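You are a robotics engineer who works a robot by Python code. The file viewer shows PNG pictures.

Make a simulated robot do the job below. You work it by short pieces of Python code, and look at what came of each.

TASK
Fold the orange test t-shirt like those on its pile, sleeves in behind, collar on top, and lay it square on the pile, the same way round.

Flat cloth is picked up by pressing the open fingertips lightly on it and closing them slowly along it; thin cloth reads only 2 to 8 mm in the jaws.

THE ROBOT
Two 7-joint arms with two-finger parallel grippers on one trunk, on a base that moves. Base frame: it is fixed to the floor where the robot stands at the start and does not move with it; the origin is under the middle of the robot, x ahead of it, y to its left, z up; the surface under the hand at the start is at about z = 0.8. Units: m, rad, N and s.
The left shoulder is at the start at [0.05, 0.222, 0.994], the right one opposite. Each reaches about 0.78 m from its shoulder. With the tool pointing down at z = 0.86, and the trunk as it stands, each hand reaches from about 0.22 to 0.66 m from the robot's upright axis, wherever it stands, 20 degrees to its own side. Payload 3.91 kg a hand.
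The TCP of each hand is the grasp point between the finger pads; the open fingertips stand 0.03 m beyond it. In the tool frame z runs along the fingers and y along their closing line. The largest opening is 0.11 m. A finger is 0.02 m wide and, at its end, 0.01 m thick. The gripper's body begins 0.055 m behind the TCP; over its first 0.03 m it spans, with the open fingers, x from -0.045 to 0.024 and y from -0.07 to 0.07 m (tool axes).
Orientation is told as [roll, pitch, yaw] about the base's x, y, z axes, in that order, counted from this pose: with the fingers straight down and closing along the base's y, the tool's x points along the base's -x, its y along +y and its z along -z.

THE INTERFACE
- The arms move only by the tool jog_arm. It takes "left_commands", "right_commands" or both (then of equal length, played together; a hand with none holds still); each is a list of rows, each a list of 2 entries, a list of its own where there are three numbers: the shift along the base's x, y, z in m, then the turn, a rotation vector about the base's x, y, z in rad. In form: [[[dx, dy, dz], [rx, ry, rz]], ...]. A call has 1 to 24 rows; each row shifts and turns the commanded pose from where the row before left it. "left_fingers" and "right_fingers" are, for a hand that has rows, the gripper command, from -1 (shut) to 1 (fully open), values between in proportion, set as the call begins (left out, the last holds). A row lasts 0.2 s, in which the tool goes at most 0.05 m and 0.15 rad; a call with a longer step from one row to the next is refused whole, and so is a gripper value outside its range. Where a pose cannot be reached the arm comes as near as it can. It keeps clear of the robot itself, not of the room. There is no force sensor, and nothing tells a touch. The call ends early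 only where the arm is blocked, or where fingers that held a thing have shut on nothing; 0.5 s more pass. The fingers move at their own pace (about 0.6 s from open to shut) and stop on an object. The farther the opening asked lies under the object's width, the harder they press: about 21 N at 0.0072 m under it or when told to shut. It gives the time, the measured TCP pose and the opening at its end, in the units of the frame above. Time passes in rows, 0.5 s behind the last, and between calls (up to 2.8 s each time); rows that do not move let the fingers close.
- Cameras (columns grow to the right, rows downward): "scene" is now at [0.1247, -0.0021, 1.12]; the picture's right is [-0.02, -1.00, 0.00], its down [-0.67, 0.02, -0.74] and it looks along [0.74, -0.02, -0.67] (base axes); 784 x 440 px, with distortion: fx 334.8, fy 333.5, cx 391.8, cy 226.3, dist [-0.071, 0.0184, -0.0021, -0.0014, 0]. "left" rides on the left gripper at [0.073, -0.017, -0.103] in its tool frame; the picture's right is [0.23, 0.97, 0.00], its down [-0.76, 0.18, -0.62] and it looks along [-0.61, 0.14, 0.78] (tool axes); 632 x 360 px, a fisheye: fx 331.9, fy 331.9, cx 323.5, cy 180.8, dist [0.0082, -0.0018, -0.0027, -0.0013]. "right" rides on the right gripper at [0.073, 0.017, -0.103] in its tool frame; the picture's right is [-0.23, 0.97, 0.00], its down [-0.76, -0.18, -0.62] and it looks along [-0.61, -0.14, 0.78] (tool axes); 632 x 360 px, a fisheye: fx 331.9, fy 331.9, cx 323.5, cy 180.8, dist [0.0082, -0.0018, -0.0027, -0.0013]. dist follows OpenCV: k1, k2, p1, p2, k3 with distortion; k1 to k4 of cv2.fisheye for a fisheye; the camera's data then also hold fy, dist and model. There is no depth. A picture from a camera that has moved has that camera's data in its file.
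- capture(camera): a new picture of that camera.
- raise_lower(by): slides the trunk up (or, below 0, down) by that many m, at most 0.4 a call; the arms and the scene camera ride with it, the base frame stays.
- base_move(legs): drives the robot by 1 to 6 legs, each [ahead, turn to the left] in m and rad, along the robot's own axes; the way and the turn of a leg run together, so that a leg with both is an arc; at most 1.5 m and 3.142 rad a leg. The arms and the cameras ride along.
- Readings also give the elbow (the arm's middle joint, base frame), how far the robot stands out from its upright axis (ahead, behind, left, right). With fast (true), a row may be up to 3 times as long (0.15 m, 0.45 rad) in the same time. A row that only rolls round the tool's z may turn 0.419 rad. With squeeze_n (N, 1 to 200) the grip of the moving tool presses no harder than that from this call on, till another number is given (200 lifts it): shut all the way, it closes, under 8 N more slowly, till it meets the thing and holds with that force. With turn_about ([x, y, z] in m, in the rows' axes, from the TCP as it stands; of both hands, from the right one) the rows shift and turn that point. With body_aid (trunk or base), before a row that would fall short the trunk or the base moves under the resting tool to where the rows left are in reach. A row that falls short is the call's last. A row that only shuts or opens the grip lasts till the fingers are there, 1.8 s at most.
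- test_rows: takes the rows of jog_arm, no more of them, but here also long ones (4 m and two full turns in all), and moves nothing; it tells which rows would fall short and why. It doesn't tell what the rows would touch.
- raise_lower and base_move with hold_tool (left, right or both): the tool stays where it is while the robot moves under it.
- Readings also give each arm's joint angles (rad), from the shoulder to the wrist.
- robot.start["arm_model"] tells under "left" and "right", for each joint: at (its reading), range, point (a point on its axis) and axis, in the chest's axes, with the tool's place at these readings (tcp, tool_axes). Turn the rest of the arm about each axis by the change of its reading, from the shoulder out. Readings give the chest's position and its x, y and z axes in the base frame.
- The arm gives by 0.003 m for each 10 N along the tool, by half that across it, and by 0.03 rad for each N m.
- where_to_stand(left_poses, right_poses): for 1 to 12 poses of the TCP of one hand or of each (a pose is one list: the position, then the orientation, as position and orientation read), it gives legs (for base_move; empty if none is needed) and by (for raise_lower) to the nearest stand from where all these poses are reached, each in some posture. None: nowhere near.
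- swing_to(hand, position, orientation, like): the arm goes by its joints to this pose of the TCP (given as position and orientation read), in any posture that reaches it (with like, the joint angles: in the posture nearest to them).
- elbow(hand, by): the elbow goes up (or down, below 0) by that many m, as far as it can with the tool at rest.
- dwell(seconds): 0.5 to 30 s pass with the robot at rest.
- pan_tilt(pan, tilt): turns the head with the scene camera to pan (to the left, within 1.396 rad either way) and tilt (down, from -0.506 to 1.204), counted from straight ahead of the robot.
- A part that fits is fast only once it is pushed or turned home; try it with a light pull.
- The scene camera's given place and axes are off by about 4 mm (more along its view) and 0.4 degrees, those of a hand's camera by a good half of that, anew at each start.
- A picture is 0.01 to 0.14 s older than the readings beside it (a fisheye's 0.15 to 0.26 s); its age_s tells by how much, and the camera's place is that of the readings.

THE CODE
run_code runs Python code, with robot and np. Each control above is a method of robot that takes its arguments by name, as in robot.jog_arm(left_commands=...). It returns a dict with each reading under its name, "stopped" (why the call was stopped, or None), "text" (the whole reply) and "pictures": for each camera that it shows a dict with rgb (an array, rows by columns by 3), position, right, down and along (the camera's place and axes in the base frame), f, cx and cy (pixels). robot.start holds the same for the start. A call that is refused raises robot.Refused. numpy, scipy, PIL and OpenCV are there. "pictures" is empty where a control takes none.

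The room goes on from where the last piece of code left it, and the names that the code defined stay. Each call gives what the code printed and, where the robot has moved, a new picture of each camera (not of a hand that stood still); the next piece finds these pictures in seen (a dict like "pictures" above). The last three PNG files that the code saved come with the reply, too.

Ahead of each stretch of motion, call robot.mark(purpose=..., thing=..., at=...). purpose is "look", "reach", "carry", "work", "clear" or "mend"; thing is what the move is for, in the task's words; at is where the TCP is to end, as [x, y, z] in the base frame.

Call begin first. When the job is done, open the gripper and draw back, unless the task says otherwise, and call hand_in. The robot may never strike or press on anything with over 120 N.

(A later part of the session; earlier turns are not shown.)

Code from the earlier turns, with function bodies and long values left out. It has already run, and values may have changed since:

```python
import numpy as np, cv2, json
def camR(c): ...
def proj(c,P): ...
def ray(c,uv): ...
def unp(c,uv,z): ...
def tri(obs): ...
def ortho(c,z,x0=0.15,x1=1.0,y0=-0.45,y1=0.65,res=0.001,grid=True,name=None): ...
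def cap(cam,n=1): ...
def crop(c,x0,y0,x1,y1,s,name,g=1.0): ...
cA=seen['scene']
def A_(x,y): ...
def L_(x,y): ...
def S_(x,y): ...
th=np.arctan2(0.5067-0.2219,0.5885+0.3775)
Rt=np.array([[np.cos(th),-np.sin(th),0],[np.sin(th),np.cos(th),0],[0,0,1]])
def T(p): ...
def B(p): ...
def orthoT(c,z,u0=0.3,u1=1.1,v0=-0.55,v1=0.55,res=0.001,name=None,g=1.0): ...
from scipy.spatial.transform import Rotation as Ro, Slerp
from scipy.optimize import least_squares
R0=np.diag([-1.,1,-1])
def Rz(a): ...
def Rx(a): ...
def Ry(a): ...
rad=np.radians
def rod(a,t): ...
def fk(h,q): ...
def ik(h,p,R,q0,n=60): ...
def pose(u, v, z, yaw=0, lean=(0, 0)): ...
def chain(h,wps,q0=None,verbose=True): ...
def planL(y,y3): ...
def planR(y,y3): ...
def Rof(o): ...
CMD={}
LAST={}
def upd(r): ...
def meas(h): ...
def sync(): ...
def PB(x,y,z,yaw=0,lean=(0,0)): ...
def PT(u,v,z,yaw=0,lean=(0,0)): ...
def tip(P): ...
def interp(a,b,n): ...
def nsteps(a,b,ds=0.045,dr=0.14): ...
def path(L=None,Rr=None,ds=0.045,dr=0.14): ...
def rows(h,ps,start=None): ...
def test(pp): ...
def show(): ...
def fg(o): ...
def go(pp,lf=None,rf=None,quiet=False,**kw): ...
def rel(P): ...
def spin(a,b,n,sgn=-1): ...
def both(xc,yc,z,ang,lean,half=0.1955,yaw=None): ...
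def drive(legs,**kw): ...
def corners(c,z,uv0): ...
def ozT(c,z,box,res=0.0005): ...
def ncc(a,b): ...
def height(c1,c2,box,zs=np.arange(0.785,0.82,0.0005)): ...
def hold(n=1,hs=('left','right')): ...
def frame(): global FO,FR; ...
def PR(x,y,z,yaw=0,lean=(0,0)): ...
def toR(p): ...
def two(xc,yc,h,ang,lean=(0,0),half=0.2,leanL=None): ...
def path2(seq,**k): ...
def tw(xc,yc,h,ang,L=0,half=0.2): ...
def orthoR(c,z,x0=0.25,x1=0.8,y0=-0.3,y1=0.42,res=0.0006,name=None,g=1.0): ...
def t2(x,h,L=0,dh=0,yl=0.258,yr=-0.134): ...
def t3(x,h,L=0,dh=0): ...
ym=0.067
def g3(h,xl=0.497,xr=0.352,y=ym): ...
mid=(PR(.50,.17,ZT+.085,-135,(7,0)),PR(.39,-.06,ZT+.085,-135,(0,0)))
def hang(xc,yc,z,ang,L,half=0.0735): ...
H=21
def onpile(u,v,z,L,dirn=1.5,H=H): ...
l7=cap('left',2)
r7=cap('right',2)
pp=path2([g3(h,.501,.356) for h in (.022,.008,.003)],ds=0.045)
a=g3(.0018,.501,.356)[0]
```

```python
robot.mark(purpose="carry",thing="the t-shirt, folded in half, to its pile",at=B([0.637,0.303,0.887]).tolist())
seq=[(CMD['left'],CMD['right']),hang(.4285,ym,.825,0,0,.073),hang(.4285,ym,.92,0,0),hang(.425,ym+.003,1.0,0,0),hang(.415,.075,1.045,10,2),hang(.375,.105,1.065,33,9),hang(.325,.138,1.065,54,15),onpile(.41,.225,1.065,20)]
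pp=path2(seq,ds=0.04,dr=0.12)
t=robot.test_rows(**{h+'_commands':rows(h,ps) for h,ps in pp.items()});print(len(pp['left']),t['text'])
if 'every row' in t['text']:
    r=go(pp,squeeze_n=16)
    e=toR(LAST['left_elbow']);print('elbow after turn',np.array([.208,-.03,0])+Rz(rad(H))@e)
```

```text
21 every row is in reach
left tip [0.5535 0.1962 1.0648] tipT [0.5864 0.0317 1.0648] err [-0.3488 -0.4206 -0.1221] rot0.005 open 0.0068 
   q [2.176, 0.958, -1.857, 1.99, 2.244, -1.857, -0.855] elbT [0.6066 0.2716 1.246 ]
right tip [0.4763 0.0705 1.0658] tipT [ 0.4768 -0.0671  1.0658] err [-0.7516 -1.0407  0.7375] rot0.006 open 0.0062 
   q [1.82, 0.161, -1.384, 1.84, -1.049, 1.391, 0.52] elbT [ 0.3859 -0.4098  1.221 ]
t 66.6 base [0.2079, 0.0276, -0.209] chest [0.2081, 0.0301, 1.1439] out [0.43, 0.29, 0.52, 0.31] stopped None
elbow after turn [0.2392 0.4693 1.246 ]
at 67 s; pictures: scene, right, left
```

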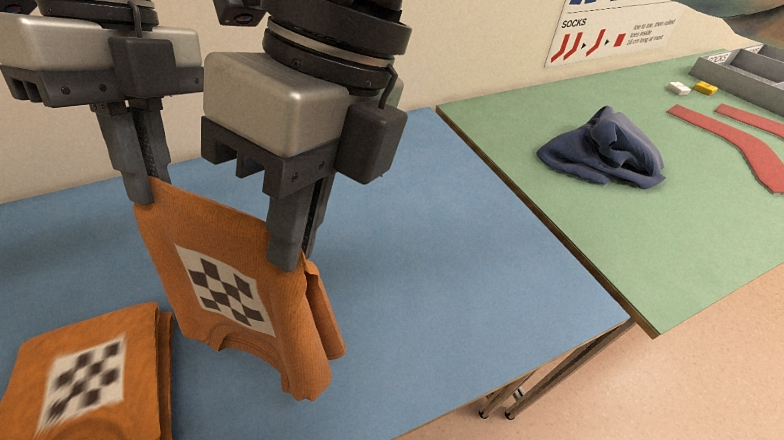

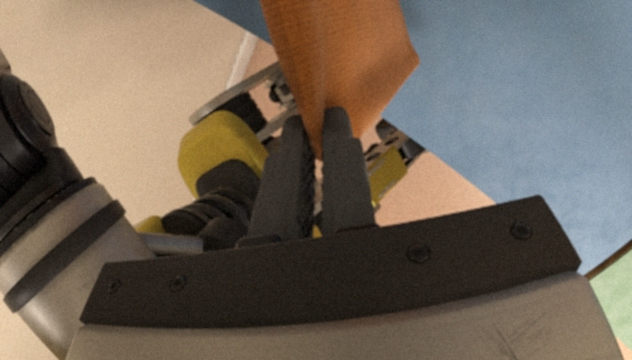

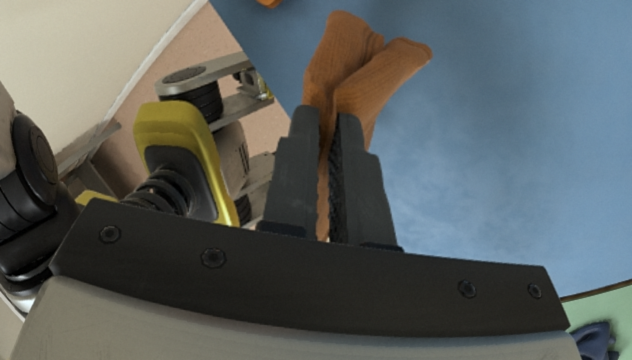

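```python
l8=cap('left',3);s8=cap('scene',2)
crop(l8,270,0,450,160,6,'a.png',0.7);crop(s8,120,160,370,420,4,'b.png',0.7)
q=LAST['left_joint angles'];_,_,pts,_=fk('left',q);sh,el,wr=pts[1],pts[3],pts[5]
ax=(wr-sh)/np.linalg.norm(wr-sh);cc=sh+ax*((el-sh)@ax)
pL,RL,_,_=fk('left',q);qq=np.array(q)
for a in range(0,70,10):
    e=cc+rod(ax,rad(a))@(el-cc);
    if a==0: e0=e
    print(a,'dz %.3f'%(e[2]-e0[2]),[np.round((np.array([.208,-.03,0])+Rz(rad(Hh))@e)[:2],3) for Hh in (0,10,21,28)])
for name,uv in [('hem left corner',(430,52)),('shoulder left',(335,12)),('sh inner',(383,38))]:
    print(name,[toR(unp(l8,[uv],z)[0]) for z in (0.87,0.885)])
for name,uv in [('hem right',(344,355)),('shoulder right',(322,395)),('neck R',(285,392)),('neck L',(215,350)),('sh L',(188,338))]:
    print(name,[toR(unp(s8,[uv],z)[0]) for z in (0.865,0.88)])
print(toR(tip(CMD['left'])),toR(tip(CMD['right'])))
print('wall',T(unp(l8,[(205,3),(150,62),(118,103)],0.0)),T(unp(l8,[(200,2),(145,60),(113,101)],0.08)))
```

```text
0 dz 0.000 [array([0.415, 0.425]), array([0.333, 0.454]), array([0.238, 0.469]), array([0.177, 0.469])]
10 dz 0.037 [array([0.401, 0.415]), array([0.321, 0.441]), array([0.229, 0.454]), array([0.169, 0.453])]
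20 dz 0.072 [array([0.387, 0.398]), array([0.31 , 0.422]), array([0.222, 0.434]), array([0.165, 0.432])]
30 dz 0.103 [array([0.375, 0.375]), array([0.302, 0.397]), array([0.219, 0.408]), array([0.166, 0.406])]
40 dz 0.131 [array([0.365, 0.346]), array([0.297, 0.368]), array([0.22 , 0.377]), array([0.17 , 0.376])]
50 dz 0.153 [array([0.356, 0.313]), array([0.294, 0.333]), array([0.224, 0.343]), array([0.178, 0.342])]
60 dz 0.169 [array([0.35 , 0.276]), array([0.295, 0.296]), array([0.231, 0.307]), array([0.19 , 0.307])]
hem left corner [array([0.3407, 0.2244, 0.87  ]), array([0.3415, 0.2281, 0.885 ])]
shoulder left [array([0.2482, 0.2627, 0.87  ]), array([0.2534, 0.2646, 0.885 ])]
sh inner [array([0.2949, 0.2361, 0.87  ]), array([0.2979, 0.2392, 0.885 ])]
hem right [array([0.2571, 0.0788, 0.865 ]), array([0.2519, 0.0761, 0.88  ])]
shoulder right [array([0.2099, 0.0946, 0.865 ]), array([0.2065, 0.0913, 0.88  ])]
neck R [array([0.2083, 0.1363, 0.865 ]), array([0.2049, 0.1315, 0.88  ])]
neck L [array([0.2449, 0.2356, 0.865 ]), array([0.2402, 0.227 , 0.88  ])]
sh L [array([0.2553, 0.2763, 0.865 ]), array([0.2501, 0.2661, 0.88  ])]
[0.3045 0.235  1.065 ] [0.2554 0.0964 1.065 ]
wall [[-0.2376  0.4958  0.    ]
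 [-0.7693  0.5041  0.    ]
 [-1.2826  0.5079 -0.    ]] [[-0.1951  0.4868  0.08  ]
 [-0.6971  0.5044  0.08  ]
 [-1.1878  0.5149  0.08  ]]
at 69 s; pictures: a.png, b.png
```

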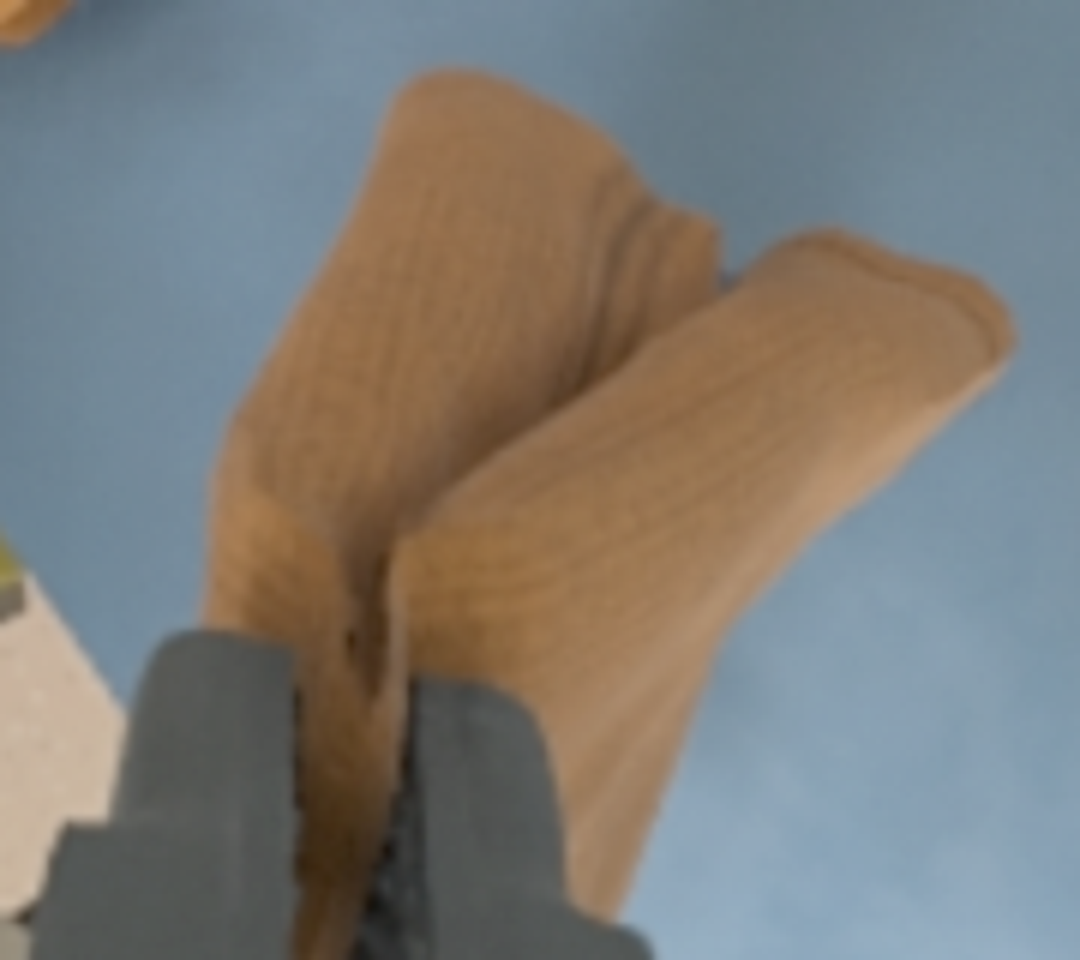

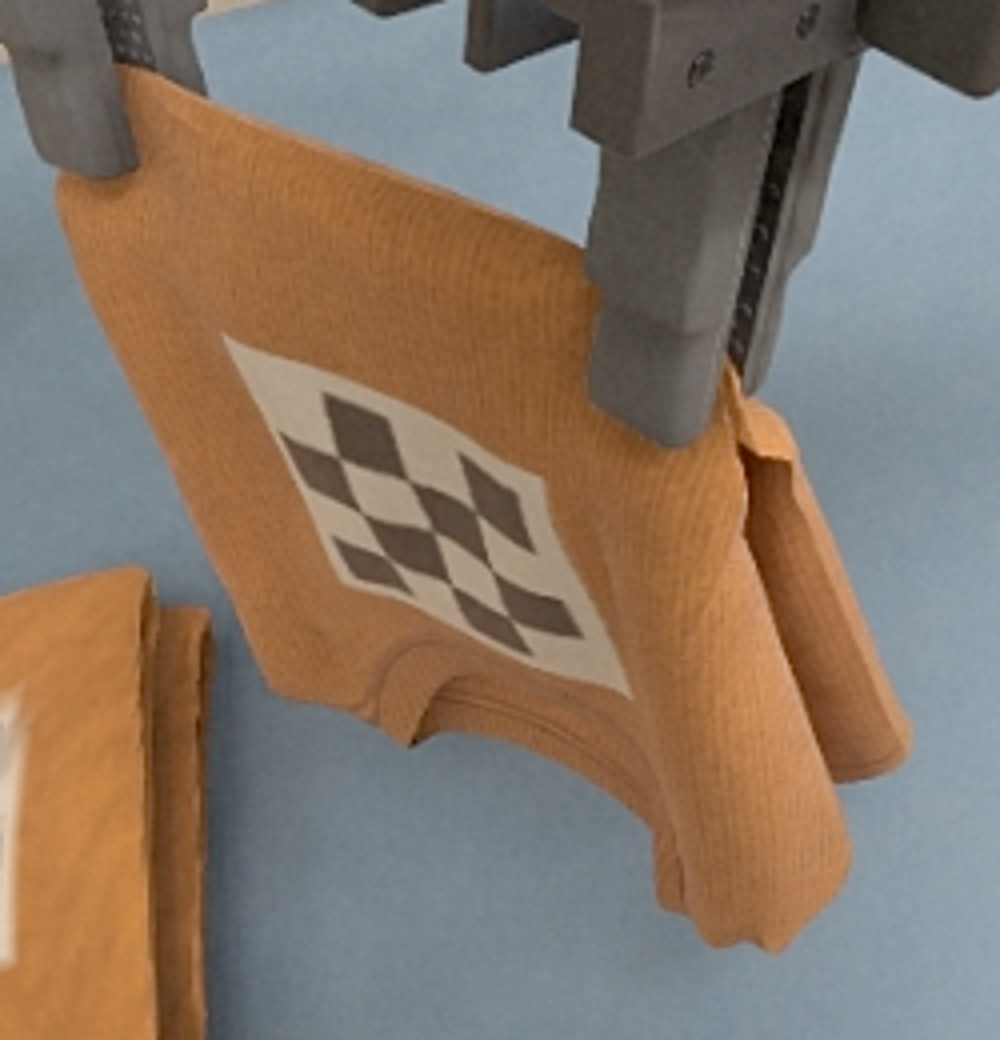

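```python
r=robot.elbow(hand='left',by=0.13);upd(r);show()
e=toR(LAST['left_elbow']);ev=(np.array([.208,-.03,0])+Rz(rad(H))@e);print('elbow after turn',ev)
if ev[1]<0.41:
    r=drive([[0,rad(27)]]);frame()
    e=toR(LAST['left_elbow']);print('elbow after full turn',np.array([.208,-.03,0])+Rz(rad(H))@e)
```

```text
left tip [0.5537 0.1957 1.0649] tipT [0.5864 0.0311 1.0649] err [-0.1488 -1.0206 -0.1221] rot0.004 open 0.0068 
   q [2.676, 0.709, -2.524, 1.988, 2.471, -1.553, -1.162] elbT [0.5504 0.2474 1.346 ]
right tip [0.4764 0.07   1.0656] tipT [ 0.4767 -0.0676  1.0656] err [-0.7516 -1.5407  0.5375] rot0.006 open 0.0062 
   q [1.82, 0.161, -1.386, 1.841, -1.051, 1.389, 0.524] elbT [ 0.3856 -0.4108  1.221 ]
t 70.0 base [0.2079, 0.0276, -0.209] chest [0.2079, 0.0298, 1.1445] out [0.44, 0.29, 0.48, 0.31] stopped None
elbow after turn [0.221 0.411 1.346]
at 70 s; pictures: scene
```

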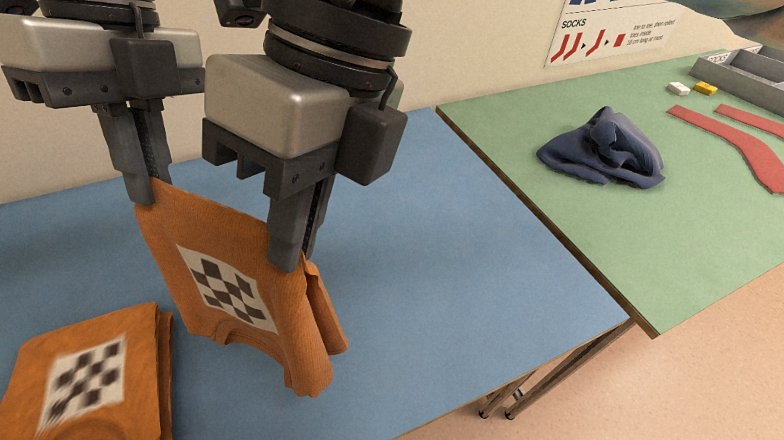

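```python
def hangT(u,v,z,L,dirn=1.5,half=0.0735):
    Rr=Rz(rad(90+dirn));out=[]
    for sg,lo in [(1,4),(-1,-10)]:
        R=Rr@Rx(rad(L))@Ry(rad(lo))@Rz(np.pi)@R0
        tp=np.array([u,v,z])+Rr@np.array([sg*half,0,0]);out.append((tp-0.03*R[:,2],R))
    return out
def elbows(bu,bv,Hh,cz,wp,j3=-1.88):
    Rb=Rz(rad(Hh));o=np.array([bu,bv,cz]);q=np.array([2.176,0.958,-1.857,1.99,2.244,-1.857,-0.855]);ev=[];dd=[]
    for w in wp:
        (p,R),(pr,Rr_)=hangT(*w);p=Rb.T@(p-o);R=Rb.T@R
        def f(x):
            pp_,RR,_,_=fk('left',np.r_[x[:2],j3,x[2:]]);return np.r_[pp_-p,0.2*Ro.from_matrix(R@RR.T).as_rotvec()]
        x=least_squares(f,np.r_[q[:2],q[3:]]).x;q=np.r_[x[:2],j3,x[2:]];pts=fk('left',q)[2]
        ev.append((Rb@pts[3]+o)[1]);wr=Rb.T@(pr-0.19*Rr_[:,2]-o)
        dd.append((np.linalg.norm(p-0.19*R[:,2]-pts[1]),np.linalg.norm(wr-[0.05,-0.222,0])))
    return np.round(ev,3),np.round(dd[-1],3)
for L0 in (20,30):
  wp=[(.405,.225,1.065,L0),(.405,.225,1.005,L0),(.5,.227,1.0,L0),(.55,.228,.96,20),(.637,.23,.857,18)]
  for b in [(.208,-.03,21,1.144),(.208,-.065,17,1.144),(.22,-.09,17,1.144),(.235,-.045,10,1.144),(.24,-.047,25,1.144),(.22,-.09,17,1.2),(.22,-.12,20,1.144),(.235,-.13,20,1.144)]:
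    print(L0,b,*elbows(*b,wp))
```

```text
20 (0.208, -0.03, 21, 1.144) [0.469 0.477 0.446 0.425 0.359] [0.548 0.51 ]
20 (0.208, -0.065, 17, 1.144) [0.448 0.454 0.429 0.409 0.348] [0.541 0.55 ]
20 (0.22, -0.09, 17, 1.144) [0.427 0.432 0.412 0.395 0.338] [0.538 0.559]
20 (0.235, -0.045, 10, 1.144) [0.477 0.48  0.465 0.451 0.41 ] [0.484 0.543]
20 (0.24, -0.047, 25, 1.144) [0.454 0.462 0.437 0.418 0.36 ] [0.537 0.484]
20 (0.22, -0.09, 17, 1.2) [0.432 0.434 0.415 0.396 0.327] [0.549 0.57 ]
20 (0.22, -0.12, 20, 1.144) [0.395 0.4   0.38  0.361 0.294] [0.56 0.57]
20 (0.235, -0.13, 20, 1.144) [0.387 0.391 0.376 0.359 0.301] [0.551 0.569]
30 (0.208, -0.03, 21, 1.144) [0.462 0.47  0.431 0.425 0.359] [0.548 0.51 ]
30 (0.208, -0.065, 17, 1.144) [0.442 0.448 0.415 0.409 0.348] [0.541 0.55 ]
30 (0.22, -0.09, 17, 1.144) [0.423 0.428 0.4   0.395 0.338] [0.538 0.559]
30 (0.235, -0.045, 10, 1.144) [0.474 0.478 0.456 0.451 0.41 ] [0.484 0.543]
30 (0.24, -0.047, 25, 1.144) [0.449 0.457 0.424 0.418 0.36 ] [0.537 0.484]
30 (0.22, -0.09, 17, 1.2) [0.428 0.431 0.403 0.396 0.327] [0.549 0.57 ]
30 (0.22, -0.12, 20, 1.144) [0.391 0.397 0.367 0.361 0.294] [0.56 0.57]
30 (0.235, -0.13, 20, 1.144) [0.385 0.389 0.364 0.359 0.301] [0.551 0.569]
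at 70 s; pictures: none, as the robot has not moved
```

```python
pp=path2([onpile(.408,.225,1.058,28)],ds=0.02,dr=0.04)
t=robot.test_rows(**{h+'_commands':rows(h,ps) for h,ps in pp.items()});print(len(pp['left']),t['text'])
if 'every row' in t['text']:
    r=go(pp)
    e=toR(LAST['left_elbow']);print('elbow after turn',np.array([.208,-.03,0])+Rz(rad(H))@e)
```

```text
4 every row is in reach
left tip [0.5524 0.1975 1.058 ] tipT [0.5857 0.0332 1.058 ] err [ 0.2755 -0.5186 -0.0239] rot0.005 open 0.0068 
   q [2.524, 0.691, -2.44, 1.911, 2.471, -1.672, -1.124] elbT [0.5751 0.2287 1.329 ]
right tip [0.4752 0.0712 1.0582] tipT [ 0.4759 -0.066   1.0582] err [-0.3858 -1.1642  0.214 ] rot0.003 open 0.0062 
   q [1.733, 0.187, -1.381, 1.813, -1.0, 1.374, 0.469] elbT [ 0.3862 -0.4193  1.196 ]
t 71.9 base [0.2079, 0.0276, -0.209] chest [0.208, 0.03, 1.1445] out [0.46, 0.29, 0.48, 0.31] stopped None
elbow after turn [0.2513 0.4176 1.329 ]
at 72 s; pictures: scene, right, left
```

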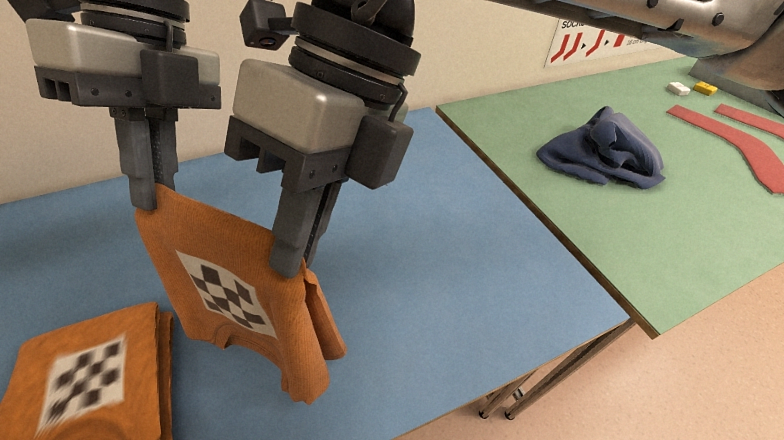

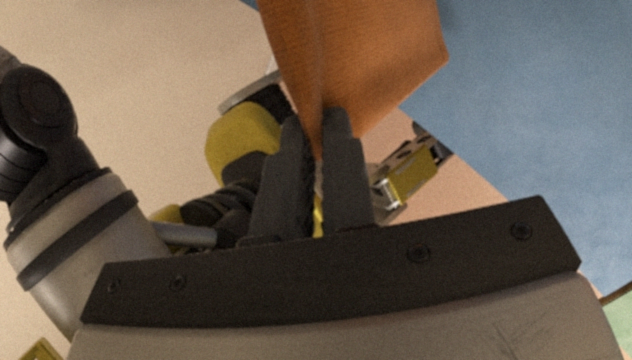

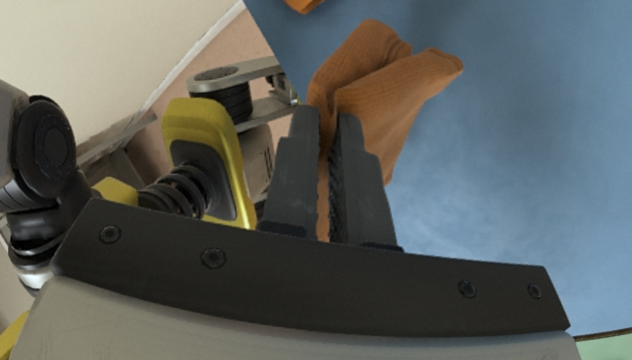

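```python
wp=[(.408,.225,1.058,28),(.408,.225,1.005,28),(.5,.227,1.0,26),(.55,.228,.96,22),(.637,.23,.857,18)]
for j3 in (-2.5,-2.25):
  for b in [(.208,-.03,21,1.144),(.208,-.03,21,1.23),(.208,-.03,24,1.144),(.20,-.06,18,1.144),(.20,-.06,18,1.2),(.215,-.07,21,1.144),(.21,-.085,19,1.144)]:
    print(j3,b,*elbows(*b,wp,j3))
l9=seen['left']
g=cv2.cvtColor(l9['rgb'],cv2.COLOR_RGB2GRAY)
crop(l9,100,0,280,150,6,'a.png')
crop(cA,230,230,350,340,8,'b.png',0.7)
```

```text
-2.5 (0.208, -0.03, 21, 1.144) [0.409 0.421 0.38  0.367 0.325] [0.548 0.51 ]
-2.5 (0.208, -0.03, 21, 1.23) [0.428 0.435 0.391 0.373 0.31 ] [0.566 0.531]
-2.5 (0.208, -0.03, 24, 1.144) [0.393 0.407 0.367 0.355 0.312] [0.559 0.499]
-2.5 (0.2, -0.06, 18, 1.144) [0.404 0.415 0.372 0.357 0.309] [0.551 0.548]
-2.5 (0.2, -0.06, 18, 1.2) [0.415 0.423 0.379 0.36  0.3  ] [0.562 0.559]
-2.5 (0.215, -0.07, 21, 1.144) [0.391 0.403 0.362 0.347 0.302] [0.552 0.533]
-2.5 (0.21, -0.085, 19, 1.144) [0.388 0.399 0.358 0.342 0.295] [0.553 0.555]
-2.25 (0.208, -0.03, 21, 1.144) [0.44  0.45  0.412 0.396 0.343] [0.548 0.51 ]
-2.25 (0.208, -0.03, 21, 1.23) [0.455 0.46  0.42  0.4   0.322] [0.566 0.531]
-2.25 (0.208, -0.03, 24, 1.144) [0.428 0.44  0.401 0.385 0.328] [0.559 0.499]
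-2.25 (0.2, -0.06, 18, 1.144) [0.427 0.435 0.398 0.382 0.325] [0.551 0.548]
-2.25 (0.2, -0.06, 18, 1.2) [0.436 0.441 0.404 0.384 0.313] [0.562 0.559]
-2.25 (0.215, -0.07, 21, 1.144) [0.415 0.424 0.389 0.373 0.319] [0.552 0.533]
-2.25 (0.21, -0.085, 19, 1.144) [0.408 0.416 0.382 0.366 0.31 ] [0.553 0.555]
at 72 s; pictures: a.png, b.png
```

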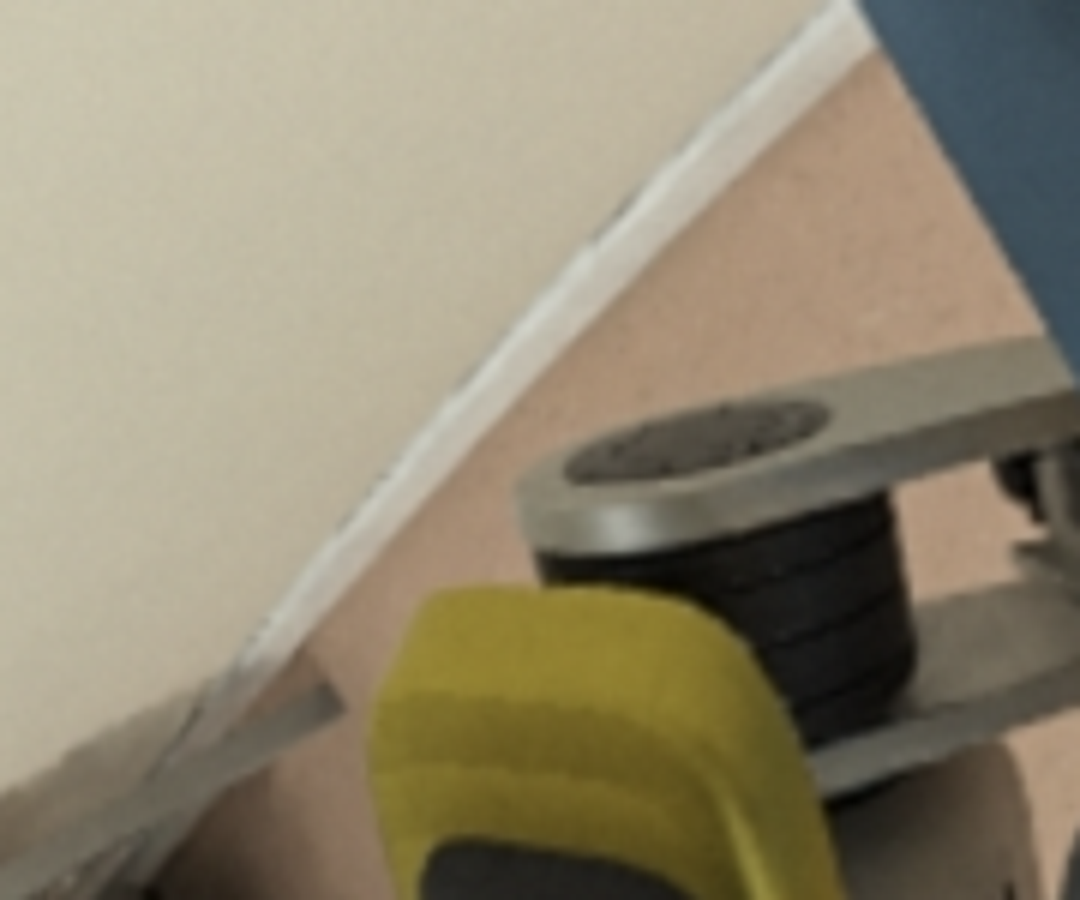

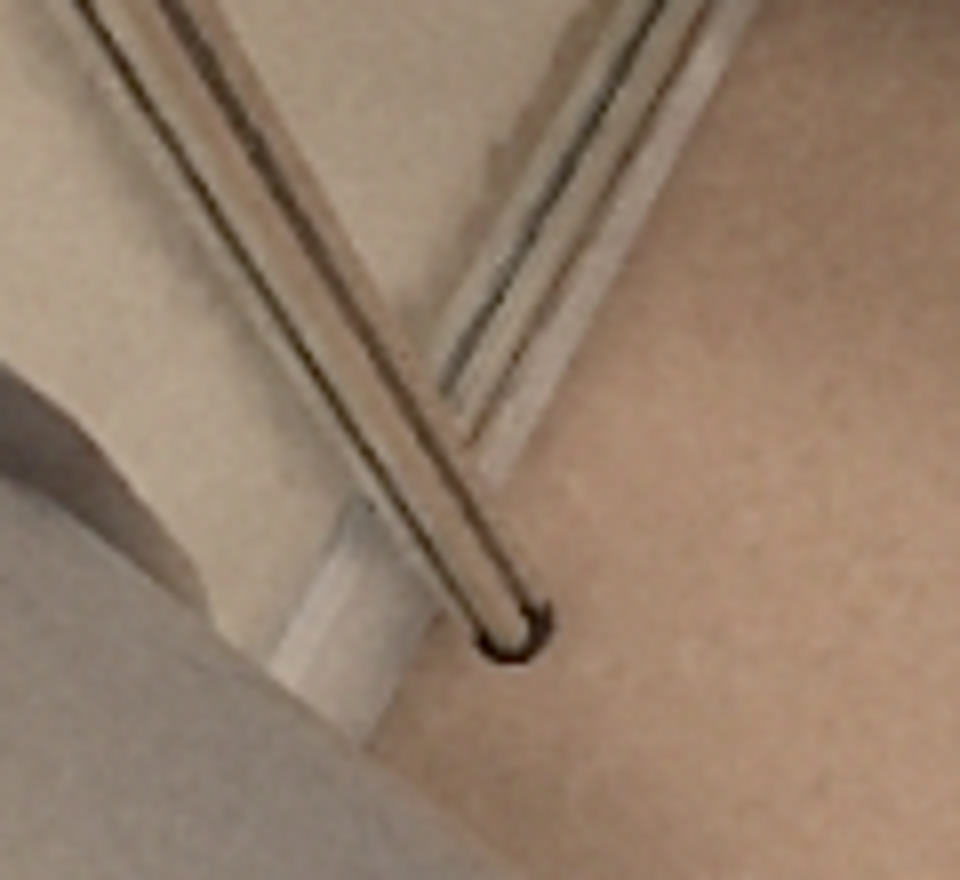

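```python
bu,bv,Hn=0.248,-0.051,30
for j3 in (-2.45,-2.25,-1.9): print(j3,*elbows(bu,bv,Hn,1.144,wp,j3))
def relpile(u,v,z,L,dirn=1.5):
    q=Rz(rad(-Hn))@np.array([u-bu,v-bv,0]);return hang(q[0],q[1],z,90+dirn-Hn,L)
seq=[relpile(*w) for w in wp]+[relpile(.655,.23,.91,12)]
pp={'left':[a for a,b in seq],'right':[b for a,b in seq]}
t=robot.test_rows(**{h+'_commands':rows(h,ps) for h,ps in pp.items()});print(t['text'])
if 'every row' in t['text']:
    r=drive([[0.045,0],[0,rad(58.35)]]);frame();print(T(FO),np.degrees(np.arctan2(FR[1,0],FR[0,0])-th))
```

```text
-2.45 [0.379 0.395 0.358 0.348 0.311] [0.55  0.462]
-2.25 [0.407 0.42  0.385 0.373 0.325] [0.55  0.462]
-1.9 [0.436 0.444 0.414 0.399 0.34 ] [0.55  0.462]
every row is in reach
time: 74.8
left_position: [0.5705, 0.1909, 1.0843]
left_orientation: [-0.492, -0.059, -2.087]
left_opening: 0.0068
left_joint angles: [2.525, 0.691, -2.44, 1.911, 2.47, -1.672, -1.124]
left_elbow: [0.492, 0.381, 1.329]
right_position: [0.4891, 0.0589, 1.0842]
right_orientation: [-0.492, 0.155, -2.201]
right_opening: 0.0061
right_joint angles: [1.733, 0.185, -1.381, 1.813, -1.0, 1.374, 0.469]
right_elbow: [0.494, -0.294, 1.196]
trunk travel left (down, up): [-0.386, 0.096]
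robot x, y, heading: [0.2108, 0.029, -0.206]
stands out: [0.46, 0.29, 0.48, 0.31]
chest position: [0.213, 0.0291, 1.1445]
chest axes: [[0.9784, -0.2069, 0.0], [0.2069, 0.9784, 0.0], [0.0, 0.0, 1.0]]
head pan, tilt: [0.099, 0.848]
stopped in leg 1: the robot was blocked (the scanner: something stands in the base's way); the commanded pose is now the measured one
left tip [0.5574 0.1965 1.0579] tipT [0.5902 0.0309 1.0579] err [0. 0. 0.] rot0.000 open 0.0068 
   q [2.525, 0.691, -2.44, 1.911, 2.47, -1.672, -1.124] elbT [0.5797 0.2263 1.329 ]
right tip [0.4801 0.0705 1.0581] tipT [ 0.4804 -0.0681  1.0581] err [0. 0. 0.] rot0.000 open 0.0061 
   q [1.733, 0.185, -1.381, 1.813, -1.0, 1.374, 0.469] elbT [ 0.3907 -0.4217  1.196 ]
t 74.8 base [0.2108, 0.029, -0.206] chest [0.213, 0.0291, 1.1445] out [0.46, 0.29, 0.48, 0.31] stopped stopped in leg 1: the robot was blocked (the scanner: something stands in the base's way); the commanded pose is now the measured one
[ 0.2125 -0.0323  0.    ] -28.36707948672997
at 75 s; pictures: scene, right, left
```

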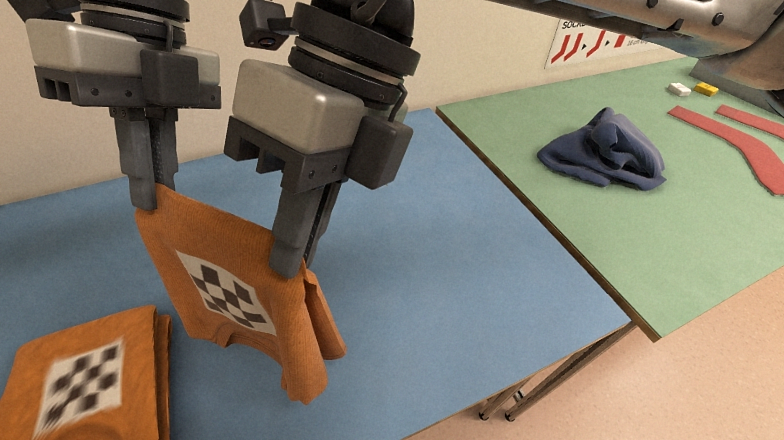

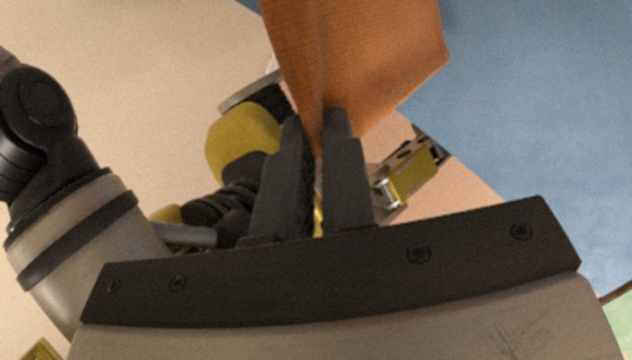

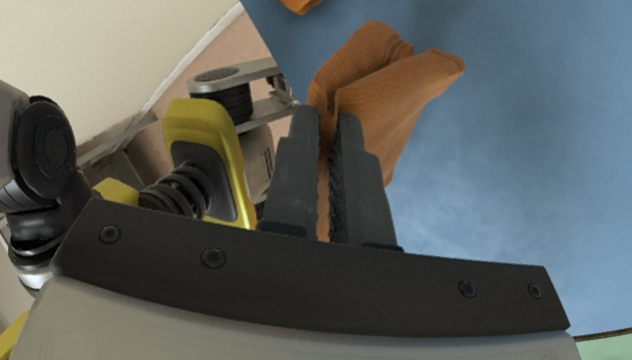

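```python
bu,bv=T(FO)[:2];Hn=26
wp=[(.408,.225,1.058,28),(.408,.225,1.005,28),(.5,.227,1.0,26),(.55,.228,.96,22),(.637,.23,.857,16)]
for j3 in (-2.5,-2.3): print(j3,*elbows(bu,bv,Hn,1.144,wp,j3))
seq=[relpile(*w) for w in wp]+[relpile(.655,.23,.91,10)]
pp={'left':[a for a,b in seq],'right':[b for a,b in seq]}
t=robot.test_rows(**{h+'_commands':rows(h,ps) for h,ps in pp.items()});print(t['text'])
if 'every row' in t['text']:
    r=go(path2([seq[0]],ds=0.03,dr=0.1),quiet=True)
    r=robot.elbow(hand='left',by=0.04);upd(r);show()
    e=toR(LAST['left_elbow']);ev=max((bv+(Rz(rad(a))@e)[1]) for a in range(0,Hn+1));print('elbow max v',ev)
    if ev<0.41:
        r=drive([[0,rad(Hn+28.37)]]);frame();print(T(FO),np.degrees(np.arctan2(FR[1,0],FR[0,0])-th))
```

```text
-2.5 [0.384 0.398 0.36  0.349 0.313] [0.556 0.484]
-2.3 [0.415 0.427 0.389 0.374 0.327] [0.556 0.484]
every row is in reach
left tip [0.5688 0.1705 1.0578] tipT [0.5938 0.0027 1.0578] err [-0.2695 -0.5249 -0.2239] rot0.003 open 0.0068 
   q [2.538, 0.515, -2.501, 1.841, 2.552, -1.607, -1.262] elbT [0.5705 0.1811 1.353 ]
right tip [0.4813 0.0525 1.0577] tipT [ 0.4765 -0.0858  1.0577] err [-0.2718 -0.1992 -0.286 ] rot0.005 open 0.0061 
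   q [1.735, 0.265, -1.382, 1.88, -1.007, 1.347, 0.538] elbT [ 0.3758 -0.4403  1.196 ]
t 76.4 base [0.2108, 0.029, -0.206] chest [0.2128, 0.0288, 1.1444] out [0.48, 0.29, 0.43, 0.34] stopped None
elbow max v 0.38292628164998616

left tip [0.3061 0.401  1.0576] tipT [0.407  0.298  1.0576] err [0. 0. 0.] rot0.000 open 0.0067 
   q [2.534, 0.518, -2.499, 1.841, 2.548, -1.609, -1.26] elbT [0.2479 0.3846 1.352 ]
right tip [0.3507 0.261  1.0575] tipT [0.4102 0.1512 1.0575] err [0. 0. 0.] rot0.000 open 0.0061 
   q [1.735, 0.265, -1.382, 1.88, -1.007, 1.346, 0.538] elbT [ 0.639  -0.1383  1.196 ]
t 79.3 base [0.2161, 0.0303, 0.736] chest [0.2132, 0.029, 1.1444] out [0.48, 0.29, 0.43, 0.34] stopped None
[ 0.2127 -0.0325  0.    ] 25.865791810256663
at 79 s; pictures: scene, right, left
```

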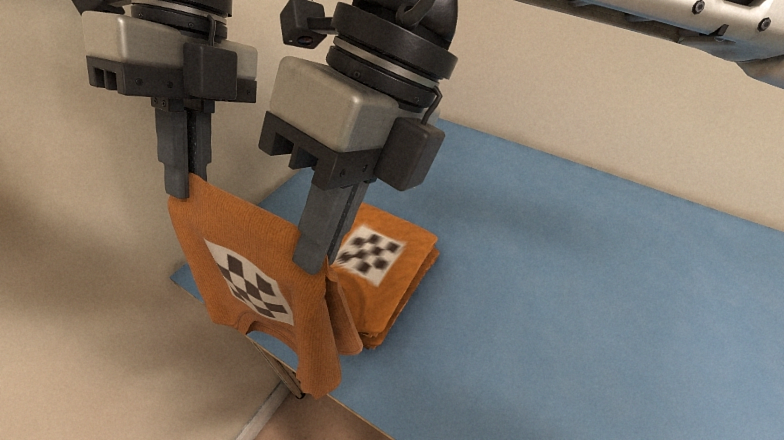

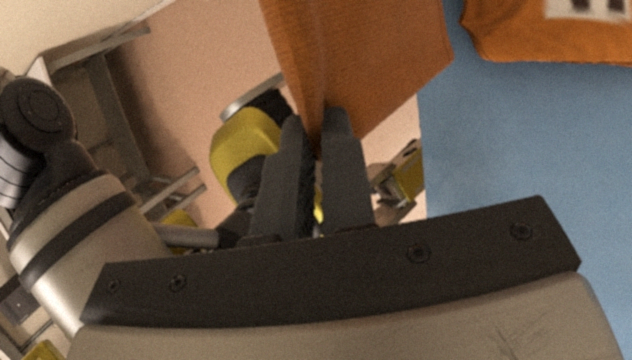

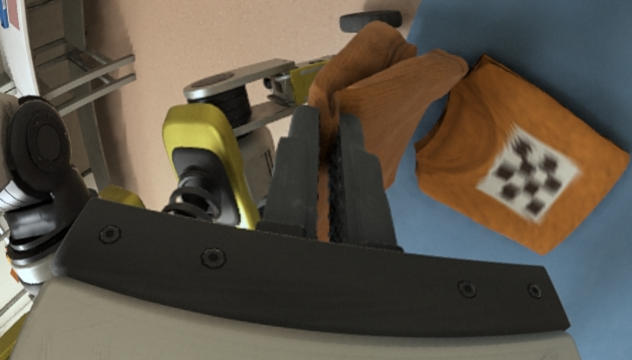

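```python
l10=cap('left',3);r10=cap('right',2);s10=cap('scene',2)
orthoT(l10,0.833,0.3,0.72,0.08,0.4,0.0004,'o0.png',0.8);orthoT(s10,0.833,0.3,0.72,0.08,0.4,0.0004,'o1.png',0.8);
for z in (0.865,0.88):
    print(z,'hemL',T(unp(l10,[(467,66),(440,50)],z))[:,:2].ravel(),'shL',T(unp(l10,[(375,21)],z))[0,:2],'hemR',T(unp(r10,[(453,60)],z))[0,:2],T(unp(s10,[(360,350)],z))[0,:2],'neckR',T(unp(s10,[(300,392),(243,333)],z))[:,:2].ravel())
print(T(tri([(r10,(453,60)),(s10,(361,349))])[0]))
print('table corner',T(unp(s10,[(171,276)],0.799)))
```

```text
0.865 hemL [0.4538 0.3069 0.4248 0.3088] shL [0.3564 0.3084] hemR [0.4361 0.1408] [0.4242 0.1376] neckR [0.3491 0.1666 0.3637 0.2737]
0.88 hemL [0.4536 0.3105 0.426  0.3123] shL [0.3609 0.3119] hemR [0.4388 0.1438] [0.4201 0.1334] neckR [0.3478 0.1613 0.3619 0.2644]
[0.4317 0.1397 0.8504]
table corner [[0.3752 0.4943 0.799 ]]
at 80 s; pictures: o0.png, o1.png
```

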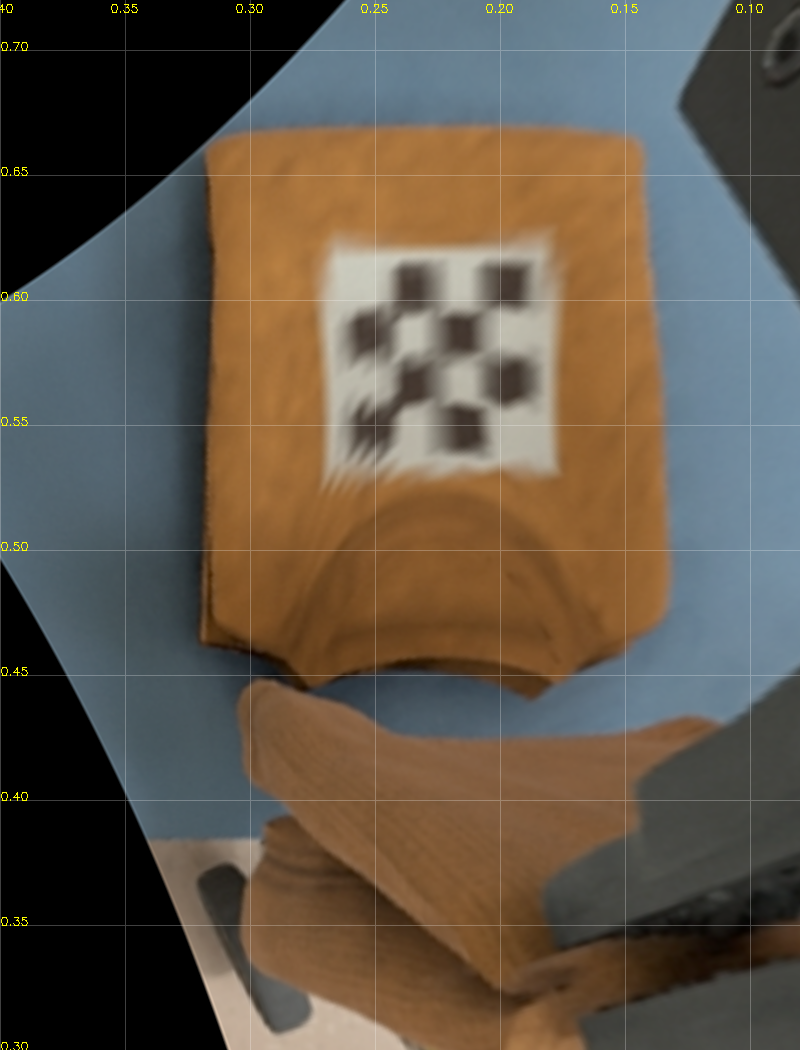

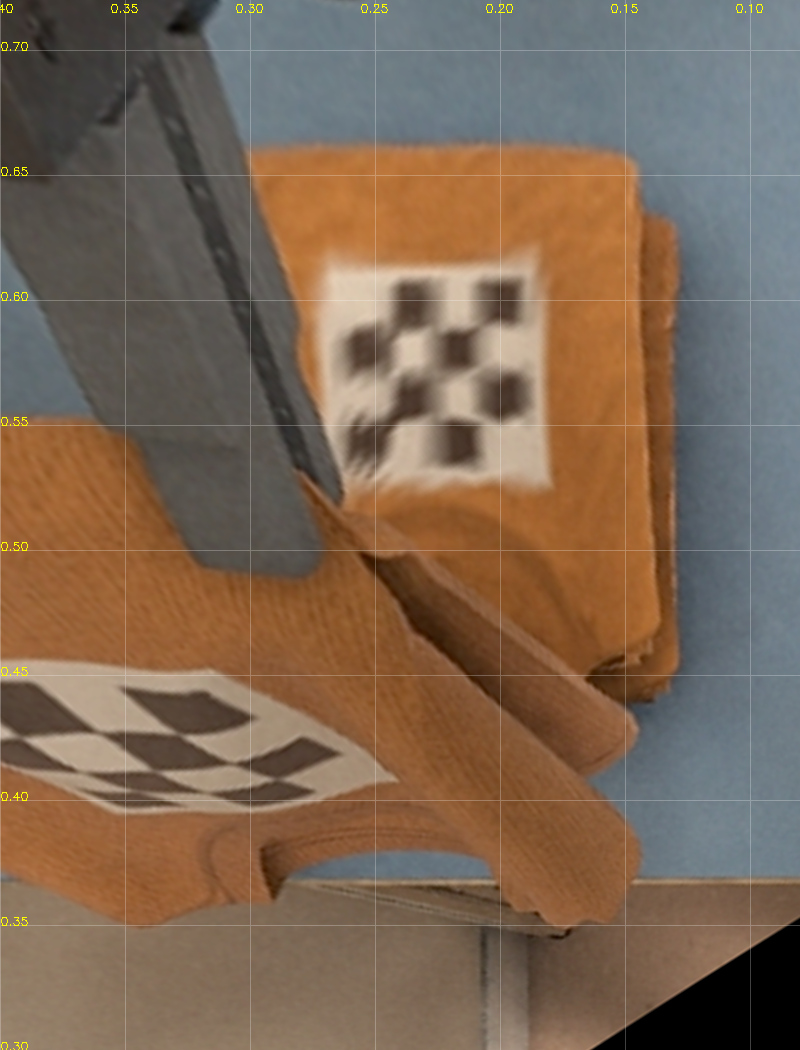

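```python
def HP(u,z,L,dv=0):
    a,b=hangT(u,0.2265+(u-0.56)*0.0175+dv,z,L,1.0);return (B(a[0]),Rt@a[1]),(B(b[0]),Rt@b[1])
seq=[HP(.411,1.03,28),HP(.418,1.016,28),HP(.455,1.01,28),HP(.505,.995,28)]
pp=path2(seq,ds=0.025)
t=robot.test_rows(**{h+'_commands':rows(h,ps) for h,ps in pp.items()});print(len(pp['left']),t['text'])
if 'every row' in t['text']:
    r=go(pp)
```

```text
8 every row is in reach
left tip [0.3987 0.4293 0.9954] tipT [0.5038 0.299  0.9954] err [ 0.2269 -0.0711  0.3761] rot0.006 open 0.0067 
   q [2.049, 0.426, -2.169, 1.442, 2.313, -1.717, -1.203] elbT [0.3399 0.3961 1.262 ]
right tip [0.4427 0.2893 0.995 ] tipT [0.5064 0.1523 0.995 ] err [-0.0131  0.3024  0.014 ] rot0.004 open 0.0061 
   q [1.6, 0.375, -1.468, 1.705, -1.091, 1.407, 0.23] elbT [ 0.6501 -0.1677  1.154 ]
t 82.5 base [0.216, 0.0304, 0.736] chest [0.2129, 0.0291, 1.144] out [0.56, 0.29, 0.4, 0.37] stopped None
at 83 s; pictures: scene, right, left
```

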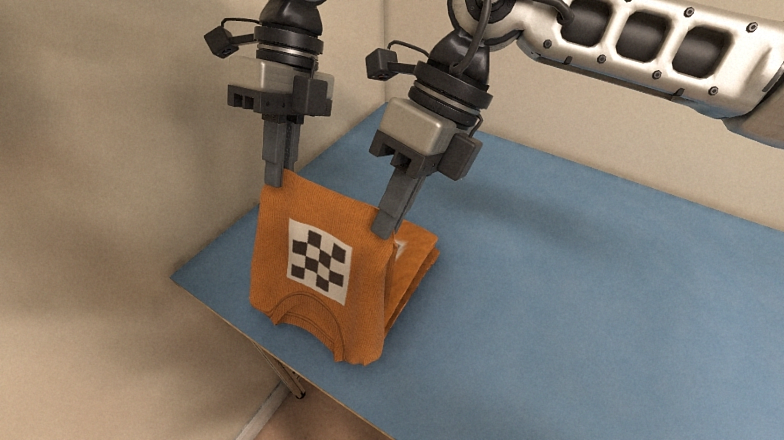

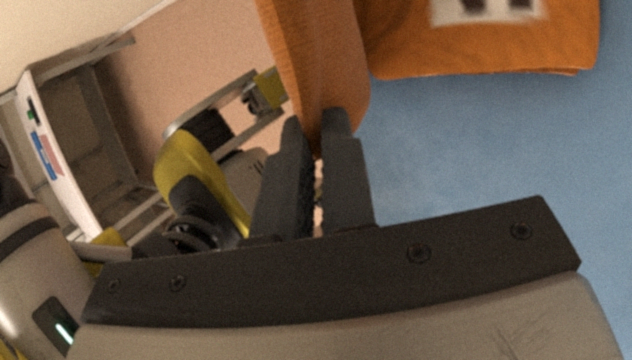

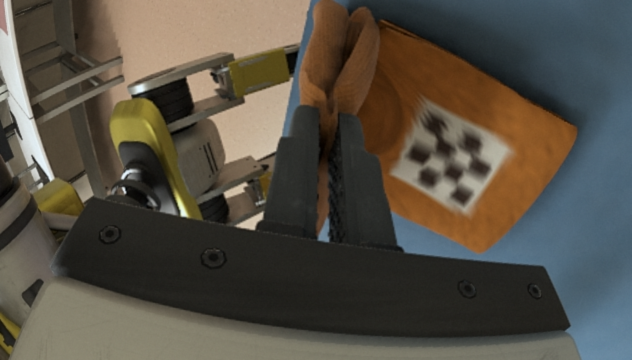

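```python
seq=[HP(.55,.963,26),HP(.592,.917,23),HP(.618,.883,20),HP(.63,.866,19)]
pp=path2(seq,ds=0.022)
t=robot.test_rows(**{h+'_commands':rows(h,ps) for h,ps in pp.items()});print(len(pp['left']),t['text'])
if 'every row' in t['text']:
    r=go(pp)
    s11=cap('scene',3);l11=cap('left',2);r11=cap('right',2)
    crop(s11,270,170,460,370,5,'a.png',0.8);orthoT(s11,0.853,0.38,0.72,0.08,0.4,0.0004,'o1.png',0.8);
```

```text
9 every row is in reach
left tip [0.5173 0.4661 0.8656] tipT [0.628  0.3008 0.8656] err [-0.3433 -0.6283 -0.4965] rot0.009 open 0.0067 
   q [1.635, 0.094, -2.128, 0.752, 2.142, -1.583, -1.45] elbT [0.4235 0.3297 1.154 ]
right tip [0.5613 0.3263 0.8658] tipT [0.6306 0.1542 0.8658] err [-0.6359 -0.2713 -0.2346] rot0.003 open 0.0061 
   q [1.426, 0.36, -1.599, 1.346, -1.326, 1.342, -0.175] elbT [ 0.6468 -0.1646  1.103 ]
t 85.9 base [0.216, 0.0304, 0.736] chest [0.2129, 0.029, 1.1451] out [0.65, 0.29, 0.31, 0.37] stopped None
at 86 s; pictures: scene, right, left, a.png, o1.png
```

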